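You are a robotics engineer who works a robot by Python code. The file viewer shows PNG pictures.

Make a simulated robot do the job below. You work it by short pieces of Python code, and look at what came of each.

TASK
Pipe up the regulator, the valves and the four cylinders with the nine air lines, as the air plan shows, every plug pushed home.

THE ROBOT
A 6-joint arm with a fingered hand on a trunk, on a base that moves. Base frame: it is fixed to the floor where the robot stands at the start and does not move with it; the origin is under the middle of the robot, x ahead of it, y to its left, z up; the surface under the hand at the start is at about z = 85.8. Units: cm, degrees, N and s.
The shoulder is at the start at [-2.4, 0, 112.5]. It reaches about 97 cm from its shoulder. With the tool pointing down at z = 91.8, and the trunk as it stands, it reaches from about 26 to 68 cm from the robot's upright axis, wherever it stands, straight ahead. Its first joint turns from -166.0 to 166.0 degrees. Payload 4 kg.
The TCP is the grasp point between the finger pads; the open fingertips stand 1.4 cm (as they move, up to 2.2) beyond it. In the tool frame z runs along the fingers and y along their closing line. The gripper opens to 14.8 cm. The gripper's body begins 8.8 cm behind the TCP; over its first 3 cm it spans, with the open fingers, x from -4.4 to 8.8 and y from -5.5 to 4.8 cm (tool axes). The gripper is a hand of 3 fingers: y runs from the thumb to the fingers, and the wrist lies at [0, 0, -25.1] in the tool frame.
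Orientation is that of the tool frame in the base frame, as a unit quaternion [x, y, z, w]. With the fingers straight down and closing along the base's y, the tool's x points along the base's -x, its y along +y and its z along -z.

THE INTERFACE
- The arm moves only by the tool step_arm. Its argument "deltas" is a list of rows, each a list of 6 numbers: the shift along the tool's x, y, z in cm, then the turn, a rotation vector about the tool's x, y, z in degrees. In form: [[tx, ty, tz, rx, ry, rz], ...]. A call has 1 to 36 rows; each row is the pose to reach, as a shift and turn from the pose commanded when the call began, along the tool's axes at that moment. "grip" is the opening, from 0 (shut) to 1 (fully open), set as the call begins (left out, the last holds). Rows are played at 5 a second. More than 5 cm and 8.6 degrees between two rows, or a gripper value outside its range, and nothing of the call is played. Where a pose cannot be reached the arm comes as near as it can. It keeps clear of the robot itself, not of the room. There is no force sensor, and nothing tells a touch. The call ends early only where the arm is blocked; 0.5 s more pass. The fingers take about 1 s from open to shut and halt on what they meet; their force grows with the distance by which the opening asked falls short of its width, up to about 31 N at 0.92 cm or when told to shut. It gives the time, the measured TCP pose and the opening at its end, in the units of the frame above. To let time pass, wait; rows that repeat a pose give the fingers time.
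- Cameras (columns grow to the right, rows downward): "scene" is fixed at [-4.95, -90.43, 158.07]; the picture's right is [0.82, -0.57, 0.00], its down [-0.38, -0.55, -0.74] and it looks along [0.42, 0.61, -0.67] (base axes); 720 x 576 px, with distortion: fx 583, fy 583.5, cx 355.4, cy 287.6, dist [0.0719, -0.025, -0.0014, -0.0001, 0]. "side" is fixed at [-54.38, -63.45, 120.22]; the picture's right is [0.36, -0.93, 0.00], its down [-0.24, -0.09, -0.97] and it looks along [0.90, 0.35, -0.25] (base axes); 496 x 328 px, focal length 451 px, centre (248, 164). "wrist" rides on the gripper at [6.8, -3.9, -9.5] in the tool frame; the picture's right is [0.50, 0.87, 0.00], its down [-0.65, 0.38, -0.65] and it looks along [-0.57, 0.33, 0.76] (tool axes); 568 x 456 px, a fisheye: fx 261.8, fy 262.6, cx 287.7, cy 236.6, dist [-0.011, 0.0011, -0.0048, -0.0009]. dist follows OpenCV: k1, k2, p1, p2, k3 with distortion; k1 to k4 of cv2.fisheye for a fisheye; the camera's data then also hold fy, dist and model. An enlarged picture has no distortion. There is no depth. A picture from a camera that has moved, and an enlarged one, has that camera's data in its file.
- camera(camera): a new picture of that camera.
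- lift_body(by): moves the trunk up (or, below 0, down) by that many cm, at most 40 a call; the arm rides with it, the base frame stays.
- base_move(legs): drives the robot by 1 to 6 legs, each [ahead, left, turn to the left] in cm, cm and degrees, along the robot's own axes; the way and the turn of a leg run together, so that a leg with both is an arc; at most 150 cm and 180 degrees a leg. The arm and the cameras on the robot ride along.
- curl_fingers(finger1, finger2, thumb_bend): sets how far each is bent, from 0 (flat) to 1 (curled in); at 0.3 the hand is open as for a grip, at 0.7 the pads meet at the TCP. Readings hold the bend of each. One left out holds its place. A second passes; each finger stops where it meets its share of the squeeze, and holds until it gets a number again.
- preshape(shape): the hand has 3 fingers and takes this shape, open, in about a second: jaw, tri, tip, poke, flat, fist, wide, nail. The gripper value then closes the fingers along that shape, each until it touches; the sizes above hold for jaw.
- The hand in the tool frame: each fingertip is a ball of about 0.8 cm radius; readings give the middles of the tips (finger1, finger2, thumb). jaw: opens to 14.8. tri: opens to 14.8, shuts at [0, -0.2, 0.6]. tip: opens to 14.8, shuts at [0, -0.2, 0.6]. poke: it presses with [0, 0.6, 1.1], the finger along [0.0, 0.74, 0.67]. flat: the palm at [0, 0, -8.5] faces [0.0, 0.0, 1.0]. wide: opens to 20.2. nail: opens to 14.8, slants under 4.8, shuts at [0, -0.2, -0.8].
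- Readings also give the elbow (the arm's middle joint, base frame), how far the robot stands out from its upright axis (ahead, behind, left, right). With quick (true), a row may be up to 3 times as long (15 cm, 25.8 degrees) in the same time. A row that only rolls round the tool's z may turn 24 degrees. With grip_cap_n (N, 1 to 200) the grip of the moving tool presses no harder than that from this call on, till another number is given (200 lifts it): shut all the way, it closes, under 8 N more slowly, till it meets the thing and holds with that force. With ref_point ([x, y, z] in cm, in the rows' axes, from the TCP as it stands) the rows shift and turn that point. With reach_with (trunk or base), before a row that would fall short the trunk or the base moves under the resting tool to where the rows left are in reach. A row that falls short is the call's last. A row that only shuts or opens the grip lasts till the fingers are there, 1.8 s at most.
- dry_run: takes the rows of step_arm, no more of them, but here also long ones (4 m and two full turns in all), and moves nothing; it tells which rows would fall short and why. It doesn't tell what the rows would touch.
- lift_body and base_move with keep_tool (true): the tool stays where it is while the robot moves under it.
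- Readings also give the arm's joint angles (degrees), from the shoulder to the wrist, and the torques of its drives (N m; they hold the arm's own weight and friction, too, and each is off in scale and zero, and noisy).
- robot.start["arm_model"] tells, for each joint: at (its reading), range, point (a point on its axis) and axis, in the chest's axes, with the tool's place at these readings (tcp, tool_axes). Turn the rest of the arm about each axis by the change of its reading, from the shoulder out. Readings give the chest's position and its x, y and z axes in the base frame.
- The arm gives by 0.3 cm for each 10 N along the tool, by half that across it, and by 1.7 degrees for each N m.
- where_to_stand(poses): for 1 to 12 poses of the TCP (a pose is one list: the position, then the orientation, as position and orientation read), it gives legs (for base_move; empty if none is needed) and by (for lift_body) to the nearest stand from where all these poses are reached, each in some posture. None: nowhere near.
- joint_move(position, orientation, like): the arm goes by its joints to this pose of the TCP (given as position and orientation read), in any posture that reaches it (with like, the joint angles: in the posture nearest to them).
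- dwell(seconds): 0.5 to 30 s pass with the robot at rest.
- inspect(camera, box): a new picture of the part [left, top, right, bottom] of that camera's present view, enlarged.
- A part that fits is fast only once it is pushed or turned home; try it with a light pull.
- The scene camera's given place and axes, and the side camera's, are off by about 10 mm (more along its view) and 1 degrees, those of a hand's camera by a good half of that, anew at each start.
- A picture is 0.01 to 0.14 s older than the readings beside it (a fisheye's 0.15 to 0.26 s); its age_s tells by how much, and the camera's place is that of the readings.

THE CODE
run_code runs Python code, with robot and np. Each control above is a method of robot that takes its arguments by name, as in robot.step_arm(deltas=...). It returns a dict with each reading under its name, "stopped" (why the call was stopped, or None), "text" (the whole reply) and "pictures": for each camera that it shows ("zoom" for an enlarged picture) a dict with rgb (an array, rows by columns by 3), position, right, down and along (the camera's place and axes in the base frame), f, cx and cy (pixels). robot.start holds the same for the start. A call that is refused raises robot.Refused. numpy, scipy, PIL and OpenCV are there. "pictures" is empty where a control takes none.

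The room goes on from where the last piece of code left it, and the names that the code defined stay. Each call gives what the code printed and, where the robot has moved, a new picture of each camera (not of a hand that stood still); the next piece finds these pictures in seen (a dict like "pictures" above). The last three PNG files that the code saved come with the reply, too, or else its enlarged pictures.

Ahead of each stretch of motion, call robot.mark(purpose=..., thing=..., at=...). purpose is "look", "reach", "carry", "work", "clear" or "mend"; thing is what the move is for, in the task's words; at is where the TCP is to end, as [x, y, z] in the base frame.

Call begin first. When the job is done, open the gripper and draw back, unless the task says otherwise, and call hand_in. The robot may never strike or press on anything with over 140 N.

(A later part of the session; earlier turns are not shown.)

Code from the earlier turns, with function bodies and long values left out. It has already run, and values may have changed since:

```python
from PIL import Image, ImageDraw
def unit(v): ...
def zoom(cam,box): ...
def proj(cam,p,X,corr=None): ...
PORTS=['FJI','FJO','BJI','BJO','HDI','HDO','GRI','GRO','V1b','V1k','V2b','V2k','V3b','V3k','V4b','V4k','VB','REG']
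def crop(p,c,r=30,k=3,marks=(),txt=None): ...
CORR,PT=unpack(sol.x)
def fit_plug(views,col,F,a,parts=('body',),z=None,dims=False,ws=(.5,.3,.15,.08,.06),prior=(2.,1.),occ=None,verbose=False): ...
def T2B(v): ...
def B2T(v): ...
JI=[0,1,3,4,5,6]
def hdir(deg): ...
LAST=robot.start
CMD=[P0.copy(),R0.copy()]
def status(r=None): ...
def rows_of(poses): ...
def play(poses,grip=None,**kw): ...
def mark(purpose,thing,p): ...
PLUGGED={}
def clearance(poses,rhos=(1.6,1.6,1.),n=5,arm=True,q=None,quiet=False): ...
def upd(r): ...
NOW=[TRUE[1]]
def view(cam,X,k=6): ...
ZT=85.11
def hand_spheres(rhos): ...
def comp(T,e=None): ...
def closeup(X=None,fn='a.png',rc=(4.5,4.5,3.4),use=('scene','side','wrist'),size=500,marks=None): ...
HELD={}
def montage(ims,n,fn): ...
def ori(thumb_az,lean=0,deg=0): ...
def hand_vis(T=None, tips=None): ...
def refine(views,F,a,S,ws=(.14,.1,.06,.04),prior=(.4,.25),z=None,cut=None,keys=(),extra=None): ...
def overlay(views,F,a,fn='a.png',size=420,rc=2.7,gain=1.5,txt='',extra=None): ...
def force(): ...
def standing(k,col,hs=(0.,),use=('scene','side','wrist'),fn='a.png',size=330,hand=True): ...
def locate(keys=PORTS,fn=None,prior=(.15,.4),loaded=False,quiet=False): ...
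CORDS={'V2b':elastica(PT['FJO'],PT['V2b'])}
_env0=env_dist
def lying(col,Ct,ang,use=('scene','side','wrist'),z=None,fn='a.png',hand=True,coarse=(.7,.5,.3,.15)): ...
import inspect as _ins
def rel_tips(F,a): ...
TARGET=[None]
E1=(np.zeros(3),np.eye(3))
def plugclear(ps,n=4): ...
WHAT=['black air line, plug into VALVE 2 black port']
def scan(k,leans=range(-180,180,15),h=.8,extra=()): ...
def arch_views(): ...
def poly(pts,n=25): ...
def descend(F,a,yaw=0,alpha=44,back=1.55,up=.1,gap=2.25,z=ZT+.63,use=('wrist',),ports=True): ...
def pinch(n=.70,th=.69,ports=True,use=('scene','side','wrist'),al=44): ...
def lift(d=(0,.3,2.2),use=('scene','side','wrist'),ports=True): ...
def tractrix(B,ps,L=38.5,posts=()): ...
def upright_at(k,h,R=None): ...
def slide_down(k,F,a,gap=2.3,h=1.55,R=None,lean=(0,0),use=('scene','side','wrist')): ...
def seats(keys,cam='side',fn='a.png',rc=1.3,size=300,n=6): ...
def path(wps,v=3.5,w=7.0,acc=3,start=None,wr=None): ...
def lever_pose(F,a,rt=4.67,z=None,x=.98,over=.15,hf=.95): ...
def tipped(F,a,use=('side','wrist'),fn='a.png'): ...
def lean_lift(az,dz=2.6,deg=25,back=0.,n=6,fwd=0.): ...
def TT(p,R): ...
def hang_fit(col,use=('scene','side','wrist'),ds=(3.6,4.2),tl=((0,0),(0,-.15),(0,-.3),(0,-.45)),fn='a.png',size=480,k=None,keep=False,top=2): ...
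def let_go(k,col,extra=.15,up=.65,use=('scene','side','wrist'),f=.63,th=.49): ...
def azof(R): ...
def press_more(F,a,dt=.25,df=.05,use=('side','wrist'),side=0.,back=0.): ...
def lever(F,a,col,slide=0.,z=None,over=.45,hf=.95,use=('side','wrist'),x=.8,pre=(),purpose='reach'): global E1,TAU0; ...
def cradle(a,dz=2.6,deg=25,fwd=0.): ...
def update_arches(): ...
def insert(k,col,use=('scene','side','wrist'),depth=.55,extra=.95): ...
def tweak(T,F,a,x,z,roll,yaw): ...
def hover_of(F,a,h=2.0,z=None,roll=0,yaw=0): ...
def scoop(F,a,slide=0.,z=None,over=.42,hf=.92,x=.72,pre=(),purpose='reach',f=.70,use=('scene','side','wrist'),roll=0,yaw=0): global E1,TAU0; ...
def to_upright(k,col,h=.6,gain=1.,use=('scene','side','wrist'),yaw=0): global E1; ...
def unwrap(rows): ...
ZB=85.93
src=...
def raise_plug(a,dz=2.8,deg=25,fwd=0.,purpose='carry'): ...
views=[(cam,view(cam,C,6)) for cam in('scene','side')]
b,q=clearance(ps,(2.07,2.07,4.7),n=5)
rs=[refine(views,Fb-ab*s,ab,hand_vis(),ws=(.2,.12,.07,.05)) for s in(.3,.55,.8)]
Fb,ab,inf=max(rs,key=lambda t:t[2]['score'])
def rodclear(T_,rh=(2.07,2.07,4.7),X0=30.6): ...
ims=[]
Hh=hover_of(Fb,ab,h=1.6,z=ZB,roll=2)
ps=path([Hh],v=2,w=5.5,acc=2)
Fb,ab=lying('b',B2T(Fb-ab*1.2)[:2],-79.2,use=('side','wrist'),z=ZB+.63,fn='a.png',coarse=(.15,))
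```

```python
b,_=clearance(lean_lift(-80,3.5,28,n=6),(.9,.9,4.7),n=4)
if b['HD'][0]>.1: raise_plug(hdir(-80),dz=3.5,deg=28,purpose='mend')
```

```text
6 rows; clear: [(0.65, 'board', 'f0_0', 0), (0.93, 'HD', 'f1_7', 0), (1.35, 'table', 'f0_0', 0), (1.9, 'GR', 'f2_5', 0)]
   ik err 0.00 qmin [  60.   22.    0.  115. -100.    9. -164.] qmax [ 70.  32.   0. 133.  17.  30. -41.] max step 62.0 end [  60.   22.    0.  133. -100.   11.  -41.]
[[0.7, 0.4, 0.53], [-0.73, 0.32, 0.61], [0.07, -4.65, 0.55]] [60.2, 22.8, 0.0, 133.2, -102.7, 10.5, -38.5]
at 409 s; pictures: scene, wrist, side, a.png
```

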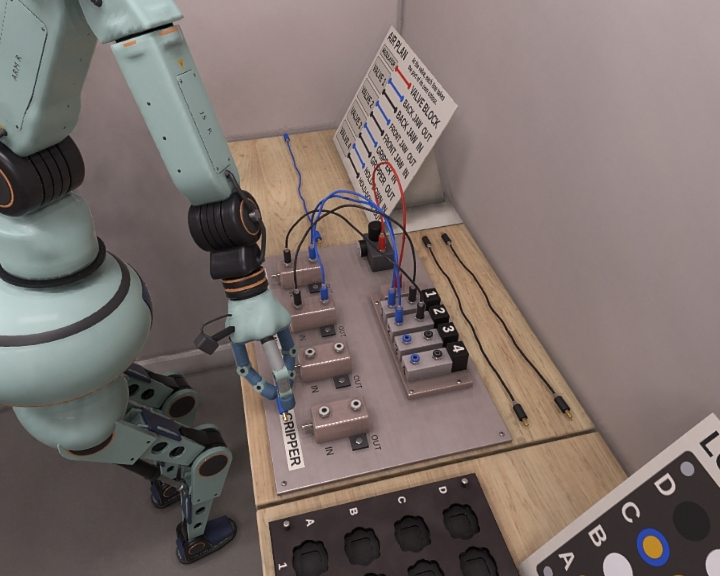

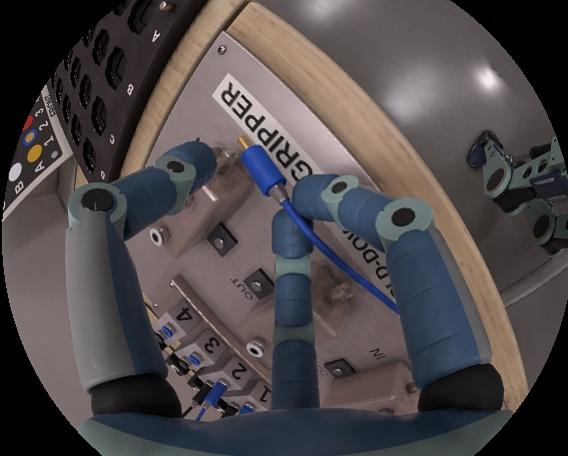

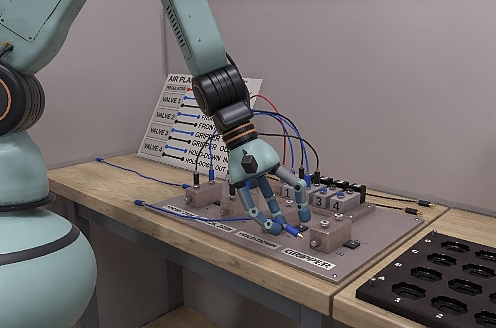

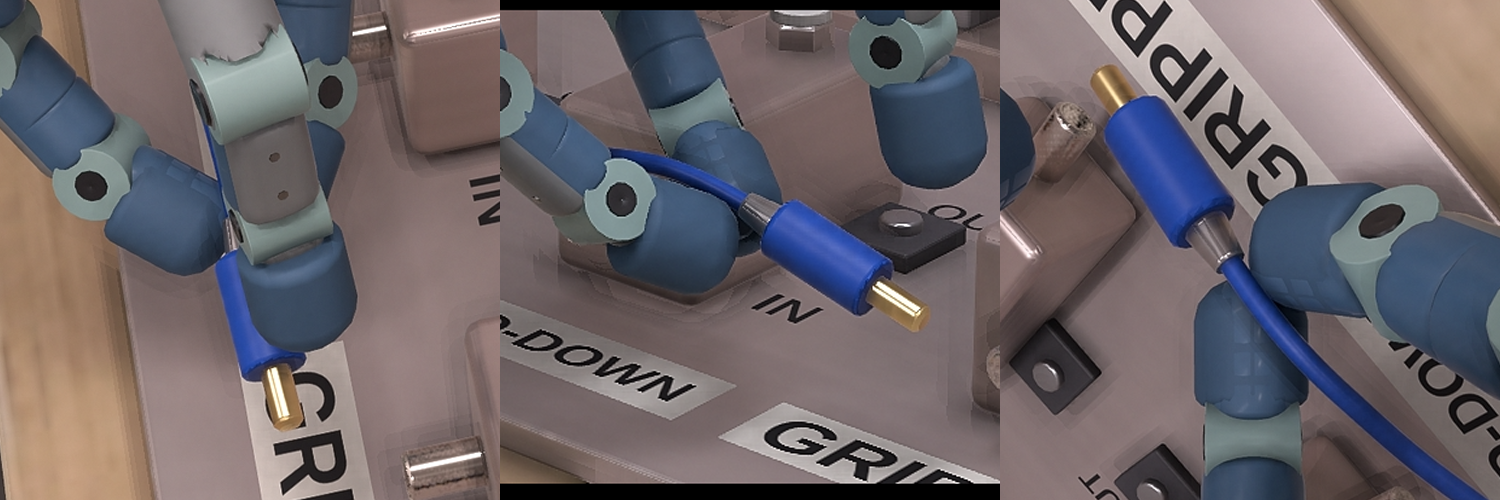

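```python
r=upd(robot.curl_fingers(thumb_bend=.697)); print(LAST['fingertips']); locate(quiet=True)
F,a=hang_fit('b',ds=(3.6,4.1),tl=((0,0),(0,-.2),(0,-.4)),size=450); print('boot end',(HELD['F']-HELD['a']*3.18).round(2))
```

```text
[[0.65, 0.66, 0.67], [-0.73, 0.49, 0.63], [-0.01, -0.8, 0.57]]
  101 [16, 25, 0, 48, 32, 0, 20, 0, 0] tip [ 28.87 -37.4   86.81] axis [ 0.032 -0.616 -0.787] F [ 0.23 -0.28  3.97] [ 0.11 -0.16  0.98]
  94 [22, 23, 0, 43, 27, 8, 27, 10, 0] tip [ 28.94 -37.69  86.33] axis [ 0.052 -0.599 -0.799] F [ 0.26 -0.34  4.53] [ 0.09 -0.15  0.98]
boot end [-0.12  0.24  0.86]
at 410 s; pictures: scene, wrist, side, a.png
```

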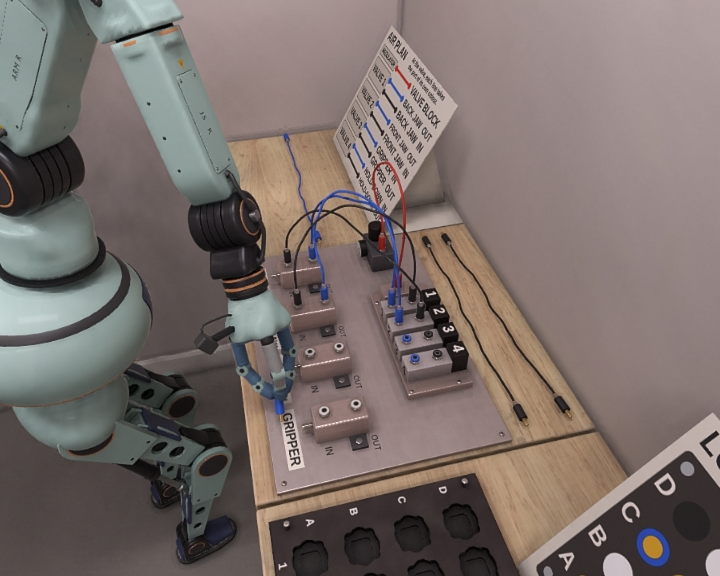

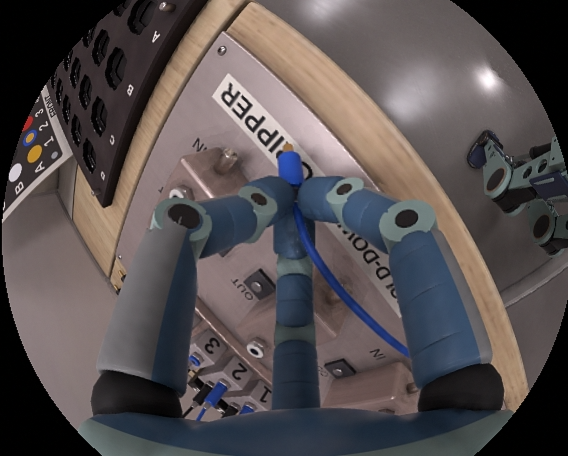

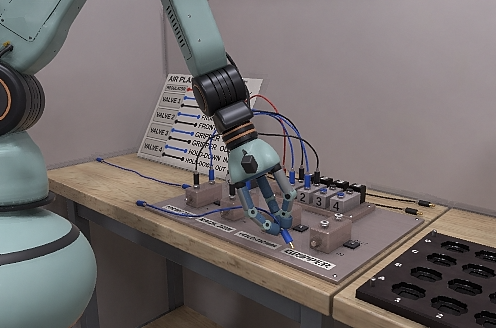

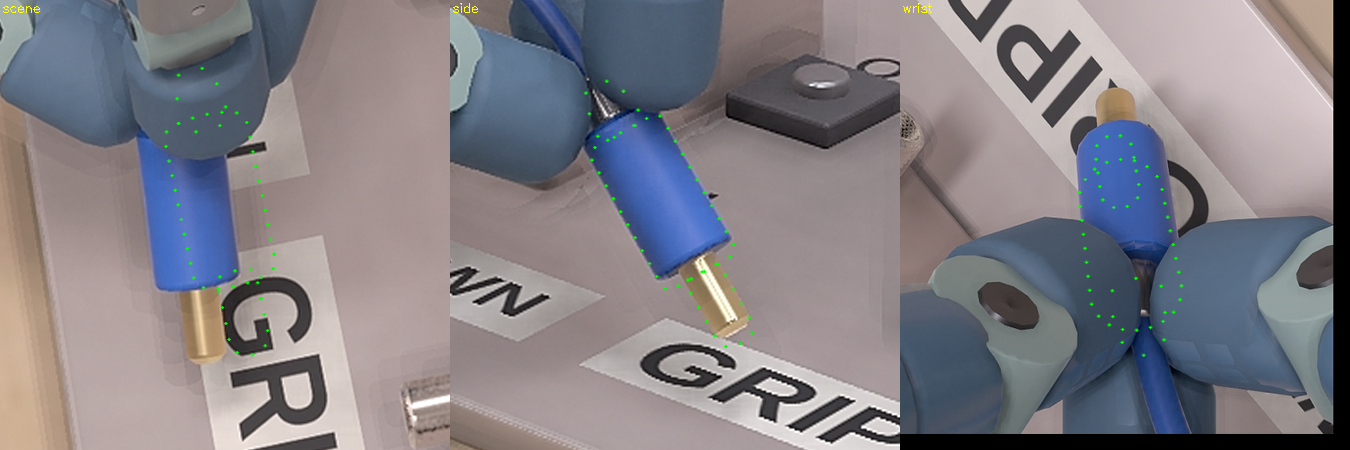

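```python
HELD.update(F=np.array([.65,-.55,4.05]),a=unit(np.array([.16,-.14,.98]))); F,a=hang_fit('b',keep=True,size=400,fn='b.png')
k='GRI'; H=comp(upright_at(k,1.2,ori(-95)),E1)
wps=[TT((29.2,-31.5,96),ori(-84,95,24)),TT((31,-28.8,102.5),ori(-88,90,15)),TT((33,-31,105.3),ori(-91,90,7)),TT((34.3,-35.8,104),ori(-94,-100,0)),TT((34.4,-39.3,100.3),ori(-95,-100,6)),H]
ps=path(wps,v=2.2,w=5.5,acc=3); b,q=clearance(ps,(.9,.9,.9),n=4); plugclear(ps,4); assert np.abs(q[6])<168
WHAT[0]='first plug of a blue line, into GRIPPER IN'; mark('carry',WHAT[0],H[0])
r=play(ps+[H]*3); status(); TARGET[0]=k; locate()
F,a=hang_fit('b',k=k,keep=True)
```

```text
156 [51, 32, 0, 52, 34, 0, 37, 19, 0] tip [ 28.21 -37.74  87.31] axis [-0.04  -0.659 -0.751] F [ 0.85 -0.66  3.64] [ 0.19 -0.21  0.96]
  128 [51, 26, 0, 48, 32, 0, 39, 18, 0] tip [ 28.21 -37.8   87.12] axis [-0.033 -0.63  -0.775] F [ 0.87 -0.65  3.82] [ 0.18 -0.17  0.97]
18 rows; clear: [(1.69, 'HD', 'f1_4', 0), (3.08, 'portHDI', 'f1_7', 0), (3.55, 'GR', 'f2_0', 0), (4.13, 'board', 'f0_0', 0)]
   ik err 0.00 qmin [  56.    9.    0.   91.  -95.   11. -158.] qmax [ 77.  34.   0. 133.  29.  60. -46.] max step 22.0 end [  77.   34.    0.   94.   29.   56. -158.]
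   plug: [(1.29, 'portGRI'), (1.93, 'board'), (2.14, 'GR'), (2.63, 'table')]
t 414.6 stopped None TCP(table) [ 34.21 -40.15  97.07] err [-0.04 -0.12 -0.04] [-0.15 -0.09  0.06] gap 0.07 bend [0.7, 0.71, 0.67]
   tips [[0.77, 0.19, 0.54], [-0.72, 0.14, 0.46], [-0.07, -1.22, 0.52]] q [77.0, 34.4, 0.0, 94.0, 28.8, 55.9, -158.7] tau [1.74, -19.98, -0.41, -4.63, 0.19, 0.1, 0.02]
   target hole 0.70 [277.1 315.6] [276.  316.7]
located by 4 ports: true-cmd [-0.    0.01 -0.06] [-0.03 -0.05  0.08] res 5.8
  77 [2, 0, 2, 49, 29, 0, 3, 6, 0] tip [ 0.4  -0.18  0.96] axis [-0.582 -0.385 -0.716] F [-0.23 -0.44  4.42] [ 0.66 -0.56  0.49]
  24 [0, 0, 0, 18, 17, 0, 6, 9, 0] tip [-0.21  0.17  1.17] axis [-0.086  0.033 -0.996] F [ 0.82 -0.55  3.63] [ 0.27 -0.18  0.94]
at 415 s; pictures: scene, wrist, side, b.png, a.png
```

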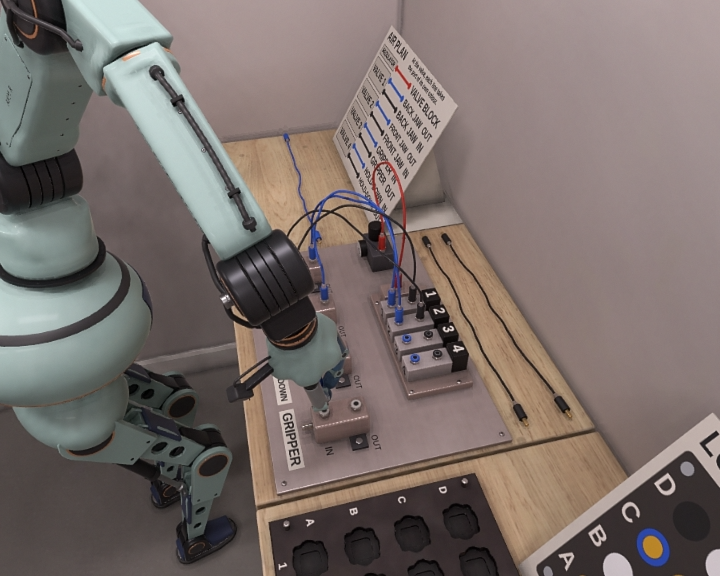

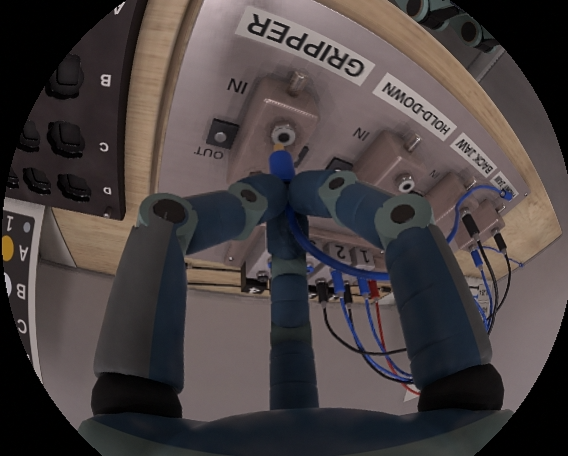

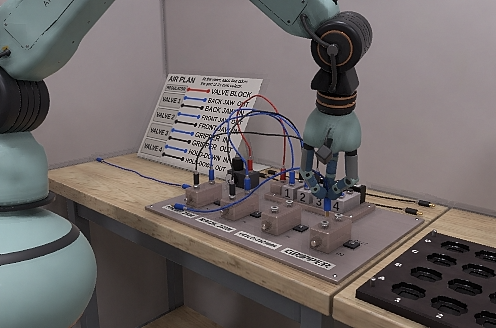

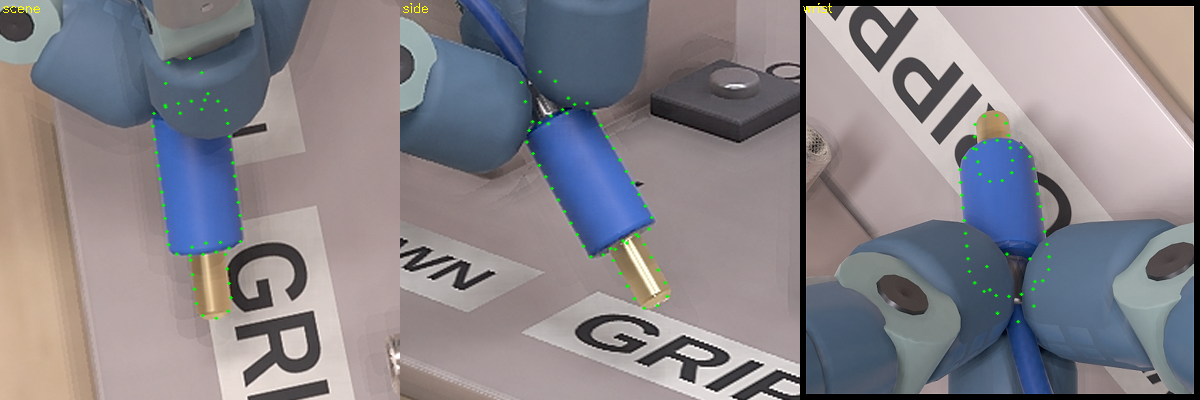

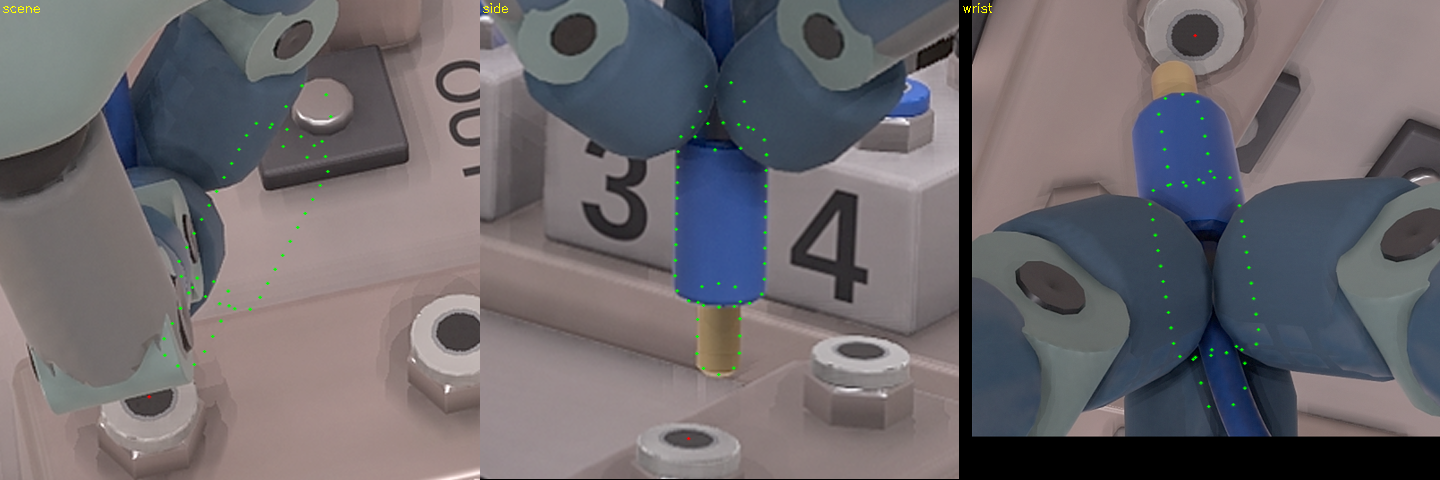

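```python
def hang_fit2(col,use=('scene','side','wrist'),fn='a.png',size=480,k=None,top=3,ds=(3.3,3.9),txs=(-.12,.12),tys=(0,-.2,-.4),y0=-.2):
    T=NOW[0]; c=T[0]+T[1]@np.array([0,-.5,3.1]); views=[(cam,view(cam,c,6 if cam!='wrist' else 4.5)) for cam in use]; S=hand_vis(); rs=[]; tc=np.array(LAST['fingertips']).mean(0)
    def extra(F1,a1):
        B=(F1-a1*3.18-T[0])@T[1]; return (B[:2]-tc[:2])/.35
    for d in ds:
        for tx in txs:
            for ty in tys:
                a0=unit(np.array([tx,ty,1.])); F1,a1,inf=refine(views,T[0]+T[1]@(tc+a0*d),T[1]@a0,S,ws=(.35,.25,.18,.12,.07,.05),extra=extra); rs.append((inf['score'],F1,a1,inf['n']))
    rs.sort(key=lambda t:-t[0])
    for s_,F1,a1,nn in rs[:top]: print('  %.0f'%s_,nn,'tip',B2T(F1+a1*1.19-(PT[k] if k else 0)).round(2),'axis',B2T(a1).round(3),'F',((F1-T[0])@T[1]).round(2),(a1@T[1]).round(2))
    sc,F,a,_=rs[0]; HELD.update(F=(F-T[0])@T[1],a=a@T[1],Fw=F,aw=a,score=sc); overlay(views,F,a,fn,size,rc=3.4,gain=1.4,extra=PT[k][None] if k else None); return F,a
F,a=hang_fit2('b',use=('side','wrist'),k=k,size=600)
```

```text
109 [47, 29, 0, 33, 18, 0] tip [-0.04 -0.46  1.15] axis [ 0.031 -0.008 -0.999] F [ 0.74 -1.12  3.54] [ 0.16 -0.21  0.96]
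  109 [47, 29, 0, 35, 16, 0] tip [-0.02 -0.45  1.16] axis [ 0.043  0.    -0.999] F [ 0.73 -1.12  3.53] [ 0.15 -0.2   0.97]
  81 [51, 24, 0, 39, 4, 0] tip [ 0.43 -0.16  0.99] axis [ 0.243  0.13  -0.961] F [ 0.58 -1.02  3.81] [-0.04 -0.06  1.  ]
at 415 s; pictures: a.png
```

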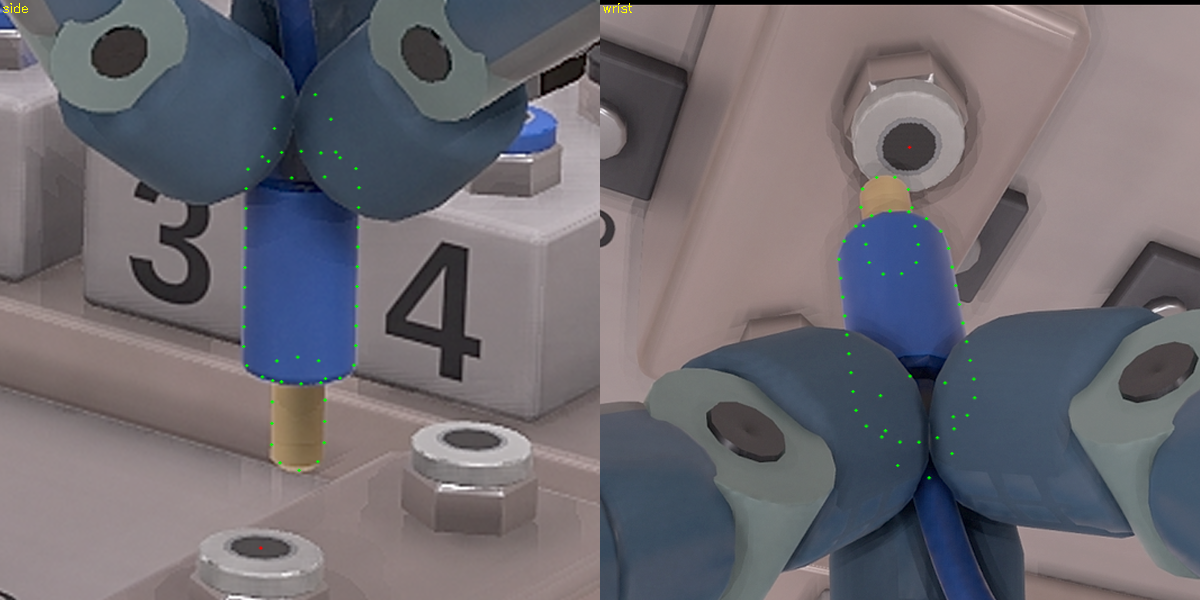

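```python
F,a=insert(k,'b',use=('side','wrist'),extra=.85)
```

```text
tips [[0.8, 1.0, 0.82], [-0.68, 0.92, 0.78], [-0.04, -0.48, 0.75]] force [ 0.4 -3.7  6.5]
  83 [53, 11, 0, 47, 0, 0] tip-port [ 0.11  0.05 -0.38] axis [ 0.064 -0.042 -0.997]
  83 [53, 11, 0, 47, 0, 0] tip-port [ 0.11  0.05 -0.38] axis [ 0.063 -0.042 -0.997]
  83 [53, 11, 0, 47, 0, 0] tip-port [ 0.11  0.06 -0.39] axis [ 0.064 -0.041 -0.997]
NOT IN
at 417 s; pictures: scene, wrist, side, b.png
```

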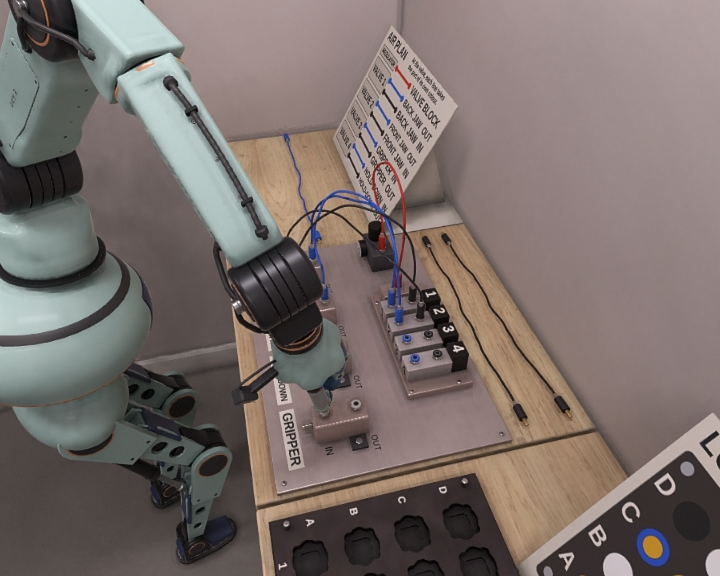

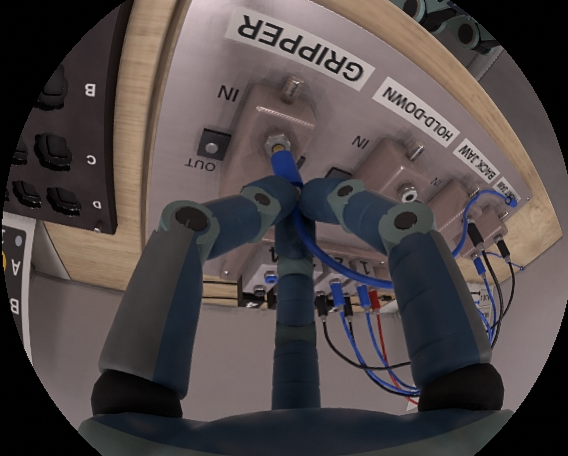

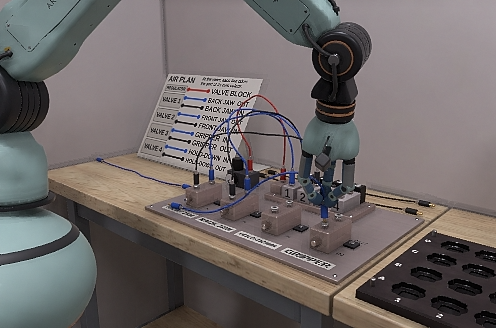

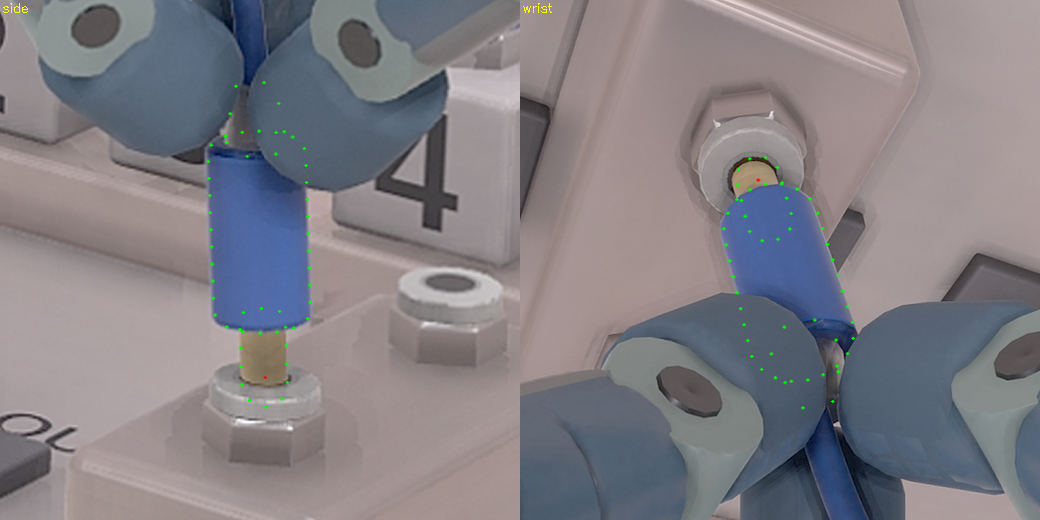

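```python
T=NOW[0]; top=F-a*3.4; tc=np.array(LAST['fingertips']).mean(0); drift=T[1]@np.array([tc[0]-.03,tc[1]-.08,0]); sh=(PT[k]-top+drift)*[1,1,0]; print(B2T(sh).round(2))
hf=F[2]-PT[k][2]; p0,R=CMD[0]+sh,CMD[1].copy(); tot=hf+.8; n=5
ps=[(p0,R)]+[(p0-[0,0,tot*(i+1)/n],R) for i in range(n)]; mark('work',WHAT[0],ps[-1][0])
play(ps+ps[-1:]*2,grip=0,grip_cap_n=200); status(); print('push',force()); locate(loaded=True,quiet=True); F,a=standing(k,'b',(0.,.3,.6),('side','wrist'),size=600)
```

```text
[0.21 0.14 0.  ]
t 418.6 stopped None TCP(table) [ 34.43 -39.84  94.53] err [-0.22 -0.37  0.73] [-0.74 -0.02  0.04] gap 0.13 bend [0.69, 0.71, 0.68]
   tips [[0.66, 0.45, 0.58], [-0.4, 0.36, 0.63], [-0.02, -0.9, 0.43]] q [75.4, 36.8, 0.0, 93.8, 27.4, 53.7, -156.9] tau [-4.17, -11.34, -0.35, 0.88, 0.98, 0.6, 0.04]
push [-6.3 -6.6 17.6]
GRI face - port [-0.01 -0.07 -0.21] axis [-0.135 -0.146 -0.98 ] [47, 0, 0, 34, 0, 0] score 45
at 419 s; pictures: scene, wrist, side, a.png
```

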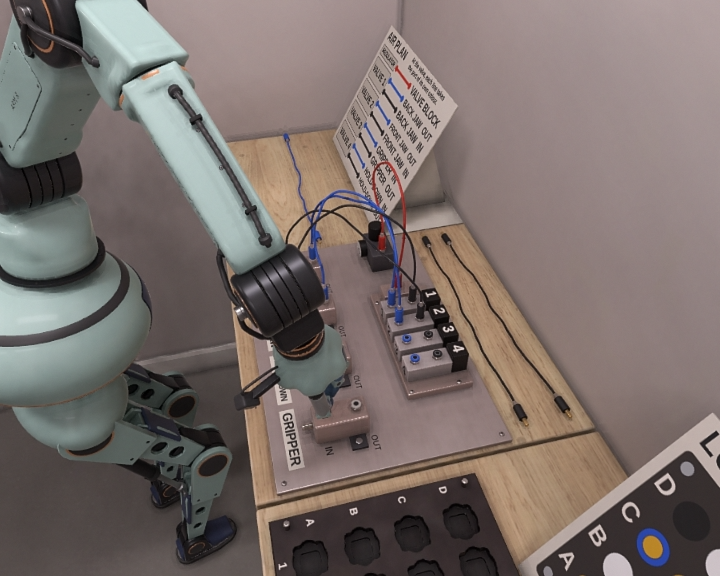

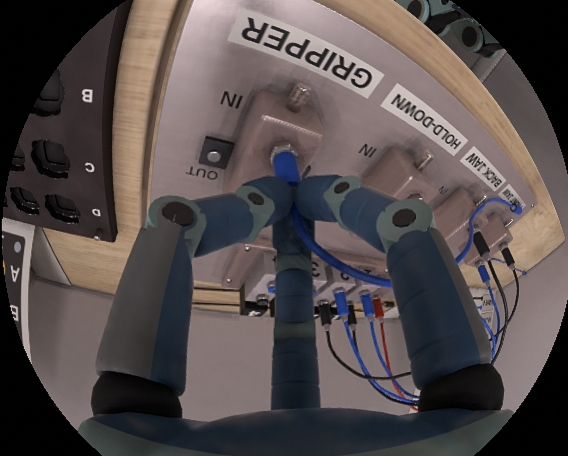

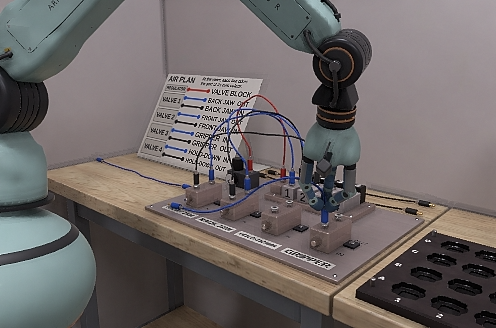

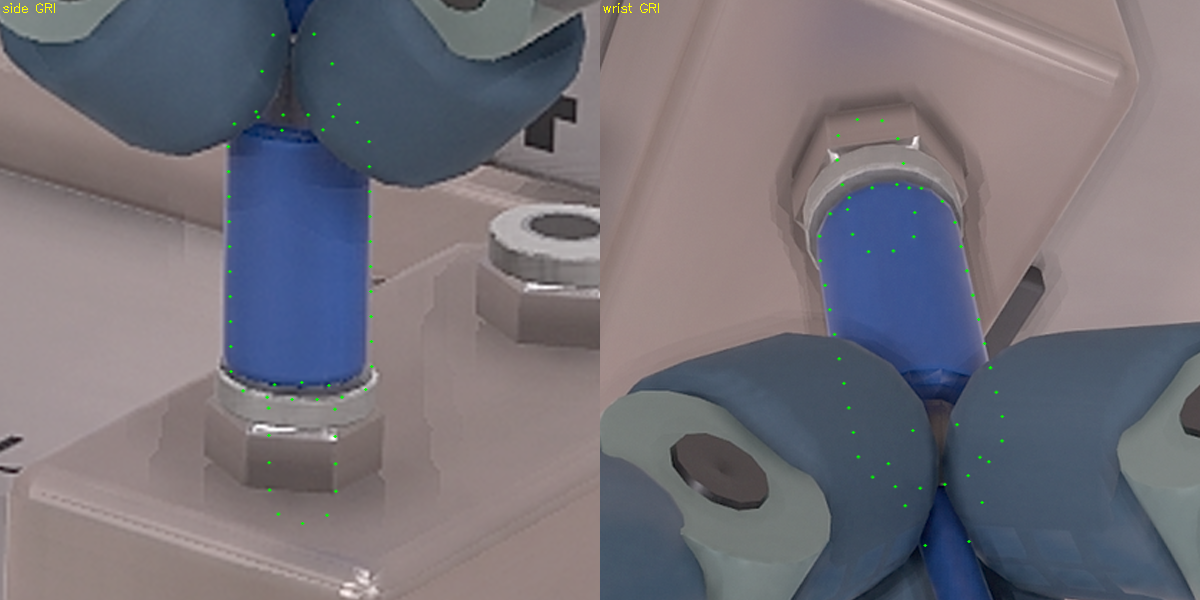

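```python
g=(CMD[0]+T2B([-.25,-.3,-.1]),CMD[1].copy()); play([g]*3); print(force()); status()
F,a=let_go('GRI','b',extra=0,up=.8,use=('side','wrist')); seats(['GRI','BJO','FJO'],fn='b.png',n=3,size=400)
p=zoom('side',[150,160,330,260]); Image.fromarray(p['rgb']).resize((1440,800),Image.BICUBIC).save('c.png')
```

```text
[-4.  -4.1 18.8]
t 419.3 stopped None TCP(table) [ 34.28 -40.1   94.49] err [-0.13 -0.34  0.79] [-0.76  0.09  0.05] gap 0.1 bend [0.7, 0.71, 0.69]
   tips [[0.78, 0.61, 0.59], [-0.33, 0.29, 0.65], [-0.02, -0.9, 0.43]] q [75.7, 37.0, 0.0, 93.6, 27.3, 54.0, -157.1] tau [-1.59, -9.9, -0.13, 0.39, 0.35, 0.19, -0.02]
[[1.78, 1.1, 0.59], [-1.82, 1.12, 0.59], [-0.06, -4.6, 0.62]]
GRI face - port [-0.06 -0.02 -0.02] axis [ 0.021 -0.011 -1.   ] [61, 0, 9, 62, 0, 5] score 107
at 421 s; pictures: scene, wrist, side, a.png, b.png, c.png
```

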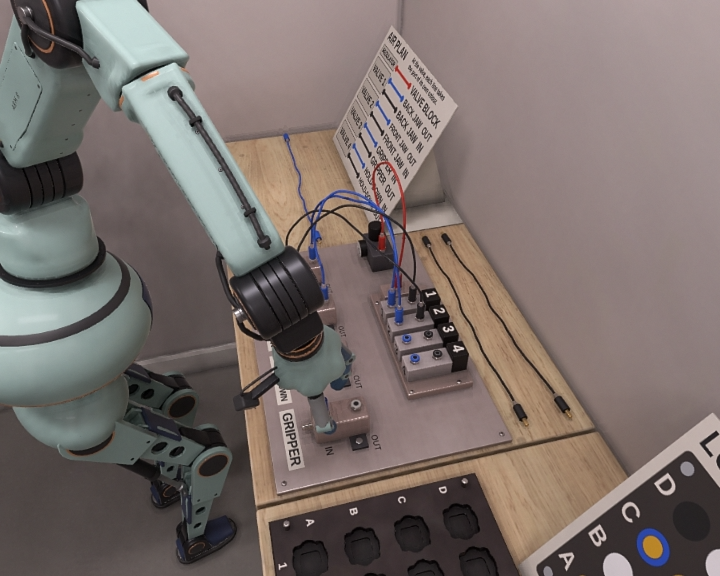

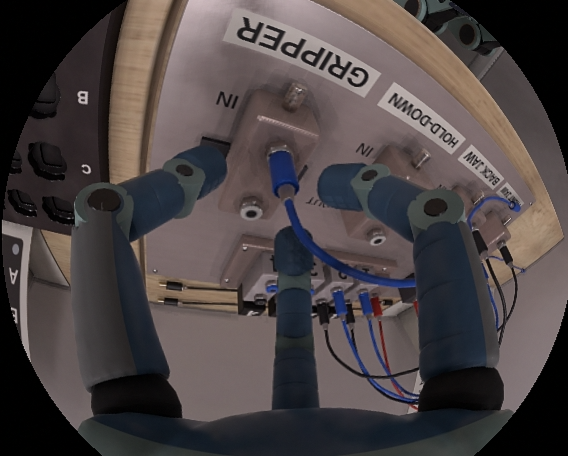

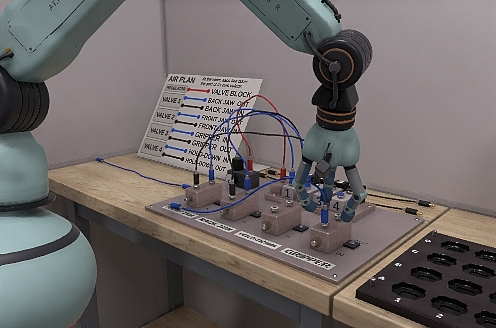

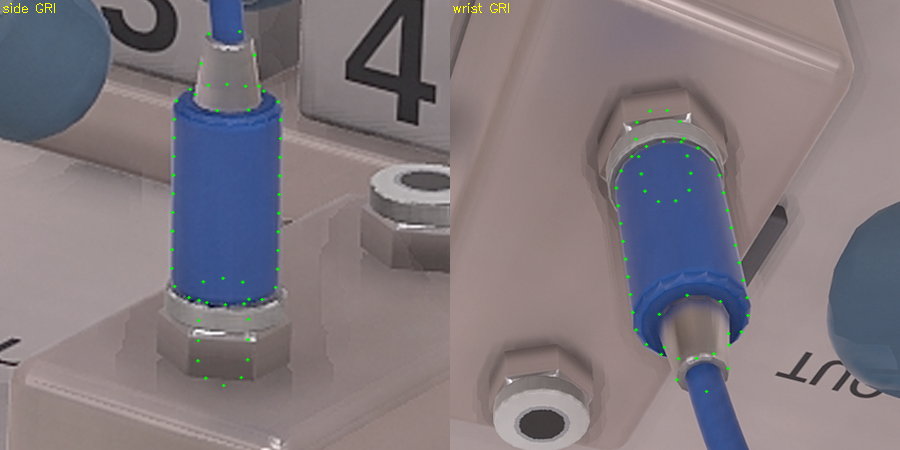

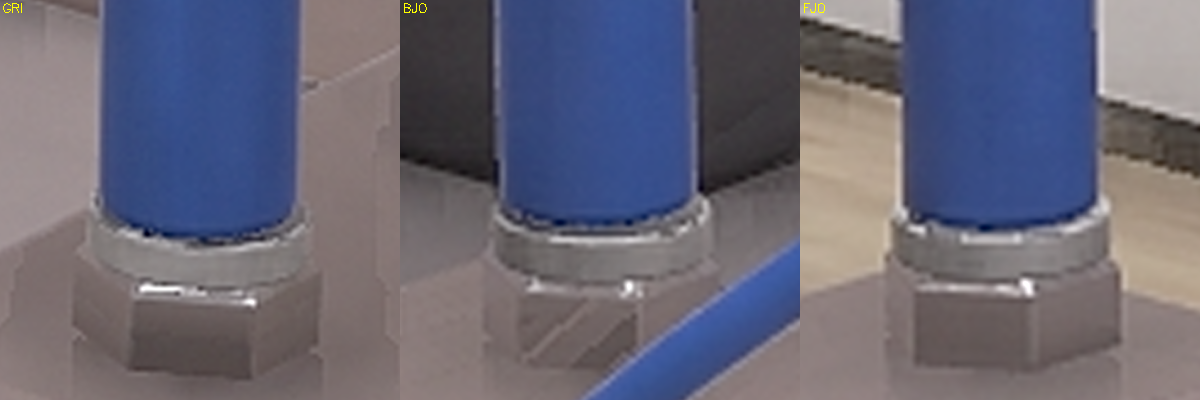

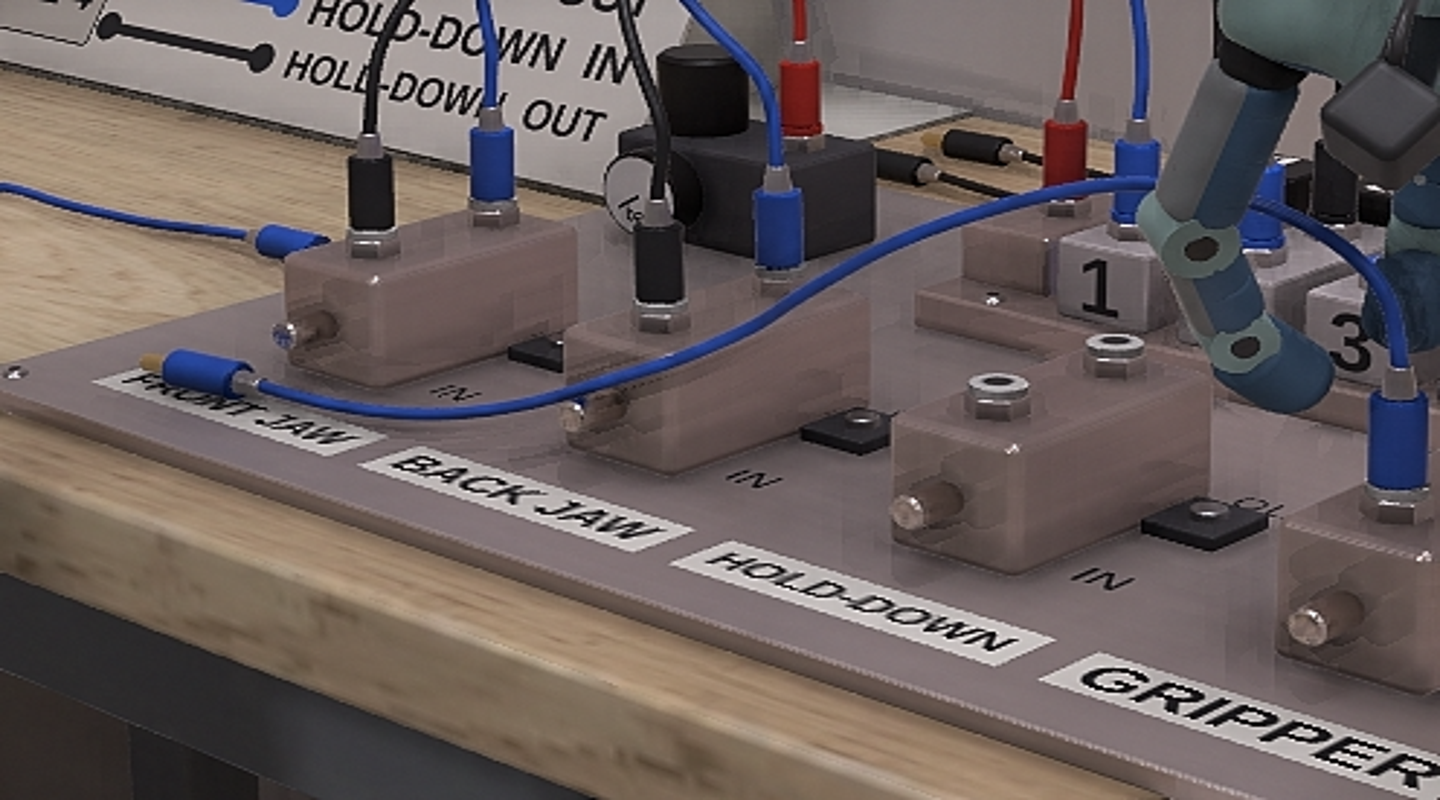

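```python
C=T2B([28.5,-5.3,ZB+.63]); views=[('side',view('side',C,6)),('wrist',view('wrist',C,6))]
rs=[]
for dx in(-.5,.3):
  for dy in(-.6,0,.6):
    for ang in(90,102):
        F1,a1,inf=fit_plug(views[:1],'b',C+T2B([dx,dy,0])+hdir(ang)*1.2,hdir(ang),z=ZB+.63,ws=(.6,.3,.15)); rs.append(refine(views,F1,a1,hand_vis(),z=ZB+.63,ws=(.2,.12,.07,.05)))
Fb,ab,inf=max(rs,key=lambda t:t[2]['score']); print(inf['score'],inf['n'],B2T(Fb).round(2),B2T(ab).round(3)); overlay(views,Fb,ab,'b.png',450,rc=3.4)
src=_ins.getsource(_env0).replace("box([c[0]-2.1,c[1]-2.3,80],[c[0]+6.5,c[1]+2.3,c[2]-.85])","box([c[0]-1.9,c[1]-1.95,80],[c[0]+6.3,c[1]+1.95,c[2]-.85]); out['rod'+k]=np.hypot(np.maximum(np.maximum(30.85-X[:,0],X[:,0]-33),0),np.maximum(np.hypot(X[:,1]-c[1],X[:,2]-88)-.5,0))"); exec(src,globals())
update_arches(); q=np.array([35,15,0,135,0,25,70.])
for roll,yaw in((0,0),(-4,0),(-4,-4),(-7,-3)):
    T_=hover_of(Fb,ab,h=-.4,z=ZB,roll=roll,yaw=yaw); b,q_=clearance([T_],(2.07,2.07,4.65),quiet=True,q=q); print(roll,yaw,q_[JI].round(0),sorted([(v[0],kk,v[1]) for kk,v in b.items()])[:6])
```

```text
106.16704020603356 [61, 22, 5, 49, 0, 0] [29.45 -3.49 86.56] [-0.134  0.991 -0.006]
Traceback (most recent call last):
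  File "code259", line 8, in <module>
    src=_ins.getsource(_env0).replace("box([c[0]-2.1,c[1]-2.3,80],[c[0]+6.5,c[1]+2.3,c[2]-.85])","box([c[0]-1.9,c[1]-1.95,80],[c[0]+6.3,c[1]+1.95,c[2]-.85]); out['rod'+k]=np.hypot(np.maximum(np.maximum(30.85-X[:,0],X[:,0]-33),0),np.maximum(np.hypot(X[:,1]-c[1],X[:,2]-88)-.5,0))"); exec(src,globals())
        ~~~~~~~~~~~~~~^^^^^^^
OSError: could not get source code
at 421 s; pictures: b.png
```

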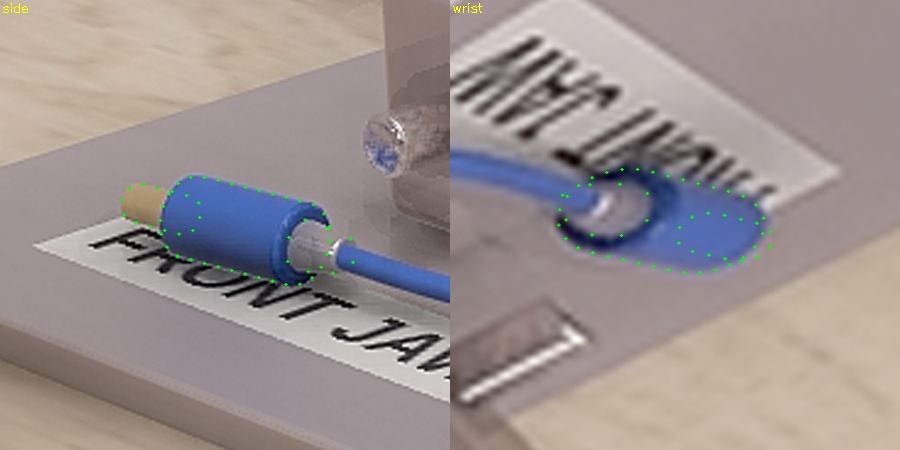

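```python
WALL=[73.5]
def _env0(Xb):
    X=B2T(Xb); out={}
    def box(lo,hi): q=np.maximum(np.array(lo)-X,X-np.array(hi)); return np.linalg.norm(np.maximum(q,0),axis=1)+np.minimum(q.max(1),0)
    def cyl(c,r,z0,z1): q=np.c_[np.linalg.norm(X[:,:2]-c[:2],axis=1)-r,np.maximum(z0-X[:,2],X[:,2]-z1)]; return np.linalg.norm(np.maximum(q,0),axis=1)+np.minimum(q.max(1),0)
    T={k:B2T(PT[k]) for k in PT}
    out['table']=box([22.5,-100,70],[72,48.5,ZT]); out['wall']=np.minimum(WALL[0]-X[:,0],53.5-X[:,1])
    out['board']=box([26,-47.8,80],[59.7,2.,85.93])
    for k in('FJ','BJ','HD','GR'):
        c=T[k+'I']; out[k]=box([c[0]-1.9,c[1]-1.95,80],[c[0]+6.3,c[1]+1.95,c[2]-.85]); out['rod'+k]=np.hypot(np.maximum(np.maximum(30.85-X[:,0],X[:,0]-33),0),np.maximum(np.hypot(X[:,1]-c[1],X[:,2]-88)-.5,0))
    a,b=T['V4b'],T['V1k']; out['valves']=box([a[0]-2,a[1]-2,80],[b[0]+2,b[1]+6,a[2]-.85]); out['sol']=box([b[0]+2,a[1]-2,80],[b[0]+5.5,b[1]+2,a[2]+.1])
    c=T['REG']; out['reg']=box([c[0]-3.6,c[1]-1.6,80],[c[0]+2.2,c[1]+6,c[2]-.85]); out['knob']=cyl(c+[0,3.8,0],1.5,80,c[2]+2.8)
    for k in PORTS: out['port'+k]=cyl(T[k],.76,80,T[k][2])
    for k in PLUGGED: out['plug'+k]=np.minimum(cyl(T[k],.61,80,T[k][2]+2.4),cyl(T[k],.3,80,T[k][2]+3.6))
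    s,c_=np.sin(np.radians(28.8)),np.cos(np.radians(28.8)); Y=np.c_[(X[:,0]-53.35)*c_-(X[:,2]-ZT)*s,X[:,1],(X[:,0]-53.35)*s+(X[:,2]-ZT)*c_]
    q=np.maximum(np.array([0,2.6,0])-Y,Y-np.array([3,45.5,30])); out['plan']=np.linalg.norm(np.maximum(q,0),axis=1)+np.minimum(q.max(1),0)
    return out
def hover_of(F,a,h=2.0,z=None,roll=0,yaw=0,rt=4.68,hf=.95): p,R=tweak(lever_pose(F,a,rt=rt,z=z,x=.75,over=.35,hf=hf),F,a,.75,z,roll,yaw); return (p+[0,0,h+.35],R)
update_arches(); q=np.array([35,15,0,135,0,25,70.])
for rt in(4.7,5.4,5.9):
  for roll,yaw in((0,0),(-6,0),(-6,-4)):
    T_=hover_of(Fb,ab,h=-.4,z=ZB,roll=roll,yaw=yaw,rt=rt,hf=1.1); b,q_=clearance([T_],(2.07,2.07,rt),quiet=True,q=q); print(rt,roll,yaw,q_[JI].round(0),sorted([(v[0],kk,v[1]) for kk,v in b.items()])[:5])
```

```text
4.7 0 0 [ 33.  19. 138.  15.  17.  57.] [(-0.78, 'FJ', 'f0_1'), (0.25, 'board', 'f0_0'), (0.68, 'rodFJ', 'f0_1'), (0.69, 'cordV2k', 'palm'), (0.93, 'portFJI', 'f0_4')]
4.7 -6 0 [ 35.  18. 143.  39.  10.  31.] [(-0.73, 'FJ', 'f0_1'), (0.06, 'board', 'f1_0'), (0.63, 'rodFJ', 'f0_1'), (0.88, 'table', 'f1_0'), (1.02, 'portFJI', 'f0_4')]
4.7 -6 -4 [ 34.  17. 143.  40.  10.  35.] [(-0.44, 'FJ', 'f0_2'), (0.06, 'board', 'f1_0'), (0.81, 'rodFJ', 'f0_0'), (0.88, 'table', 'f1_0'), (1.23, 'cordV2k', 'cam')]
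5.4 0 0 [ 34.  19. 138.  15.  17.  55.] [(-0.18, 'FJ', 'f0_1'), (0.25, 'board', 'f0_0'), (0.47, 'cordV2k', 'palm'), (1.07, 'table', 'f0_0'), (1.35, 'rodFJ', 'f0_1')]
5.4 -6 0 [ 36.  18. 142.  39.  11.  30.] [(-0.17, 'FJ', 'f0_1'), (0.06, 'board', 'f1_0'), (0.88, 'table', 'f1_0'), (0.97, 'cordV2k', 'cam'), (1.3, 'rodFJ', 'f0_0')]
5.4 -6 -4 [ 36.  18. 143.  40.  10.  33.] [(0.06, 'board', 'f1_0'), (0.14, 'FJ', 'f0_1'), (0.54, 'cordV2k', 'cam'), (0.88, 'table', 'f1_0'), (1.46, 'rodFJ', 'f0_0')]
5.9 0 0 [ 35.  19. 137.  15.  18.  55.] [(0.13, 'cordV2k', 'cam'), (0.25, 'FJ', 'f0_0'), (0.25, 'board', 'f0_0'), (1.07, 'table', 'f0_0'), (1.16, 'cordV2b', 'cam')]
5.9 -6 0 [ 37.  18. 142.  39.  11.  29.] [(0.06, 'board', 'f1_0'), (0.26, 'FJ', 'f0_0'), (0.47, 'cordV2k', 'cam'), (0.88, 'table', 'f1_0'), (1.78, 'rodFJ', 'f0_0')]
5.9 -6 -4 [ 37.  18. 143.  40.  10.  32.] [(0.05, 'cordV2k', 'cam'), (0.06, 'board', 'f1_0'), (0.59, 'FJ', 'f0_1'), (0.88, 'table', 'f1_0'), (1.86, 'cordV2b', 'cam')]
at 421 s; pictures: 2719_zoom.png, 2720_zoom.png
```

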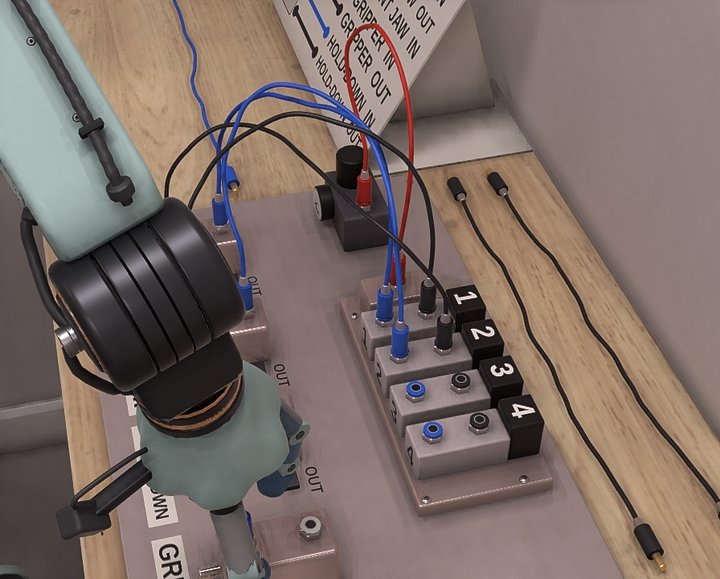

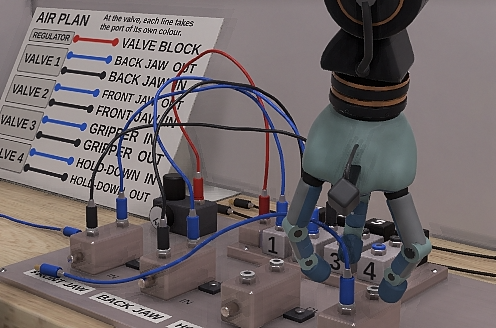

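```python
CORDS['tmp']=poly([(34.25,-39.9,94),(34.2,-38.8,96.3),(34,-34,97.2),(33.3,-28,95),(32.3,-22,91),(31.3,-17.6,88.8),(30.5,-12,86.8),(29.9,-6.7,86.55)])
Hh=hover_of(Fb,ab,h=1.8,z=ZB,roll=-2,yaw=-2,rt=6.0,hf=1.05)
wps=[TT((33.8,-42.3,97.8),CMD[1]),TT((31,-41,103),ori(-118,-130,8)),TT((28,-30,104),ori(-160)),TT((27.3,-17,101),ori(-205)),TT((28.6,-8.6,95),ori(-245)),Hh]
ps=path(wps,v=4.2,w=8.3,acc=3); b,q=clearance(ps,(2.1,2.1,6.0),n=9); print(robot.dry_run(deltas=unwrap(rows_of(ps)))['text'][:150])
```

```text
25 rows; clear: [(0.25, 'cordV2k', 'cam', 24), (0.48, 'FJ', 'f0_1', 23), (0.73, 'plugGRI', 'f0_0', 0), (0.74, 'cordtmp', 'f0_0', 0), (1.47, 'cordV2b', 'cam', 24), (2.08, 'rodFJ', 'f0_0', 24), (2.09, 'plugFJI', 'f0_4', 21), (2.22, 'portFJI', 'f0_2', 22), (2.33, 'board', 'f1_0', 24)]
   ik err 0.00 qmin [  36.    1.    0.   89.    9.   19. -157.] qmax [ 78.  37.   0. 139.  27.  61.  53.] max step 12.0 end [ 36.  15.   0. 139.  18.  19.  53.]
every row is in reach
fingertips at the last pose, as now bent (base frame): [[26.2, -20.5, 89.1], [22.7, -19.5, 89.0], [26.0, -14.5, 89.1]]
at 421 s; pictures: scene, wrist, side
```

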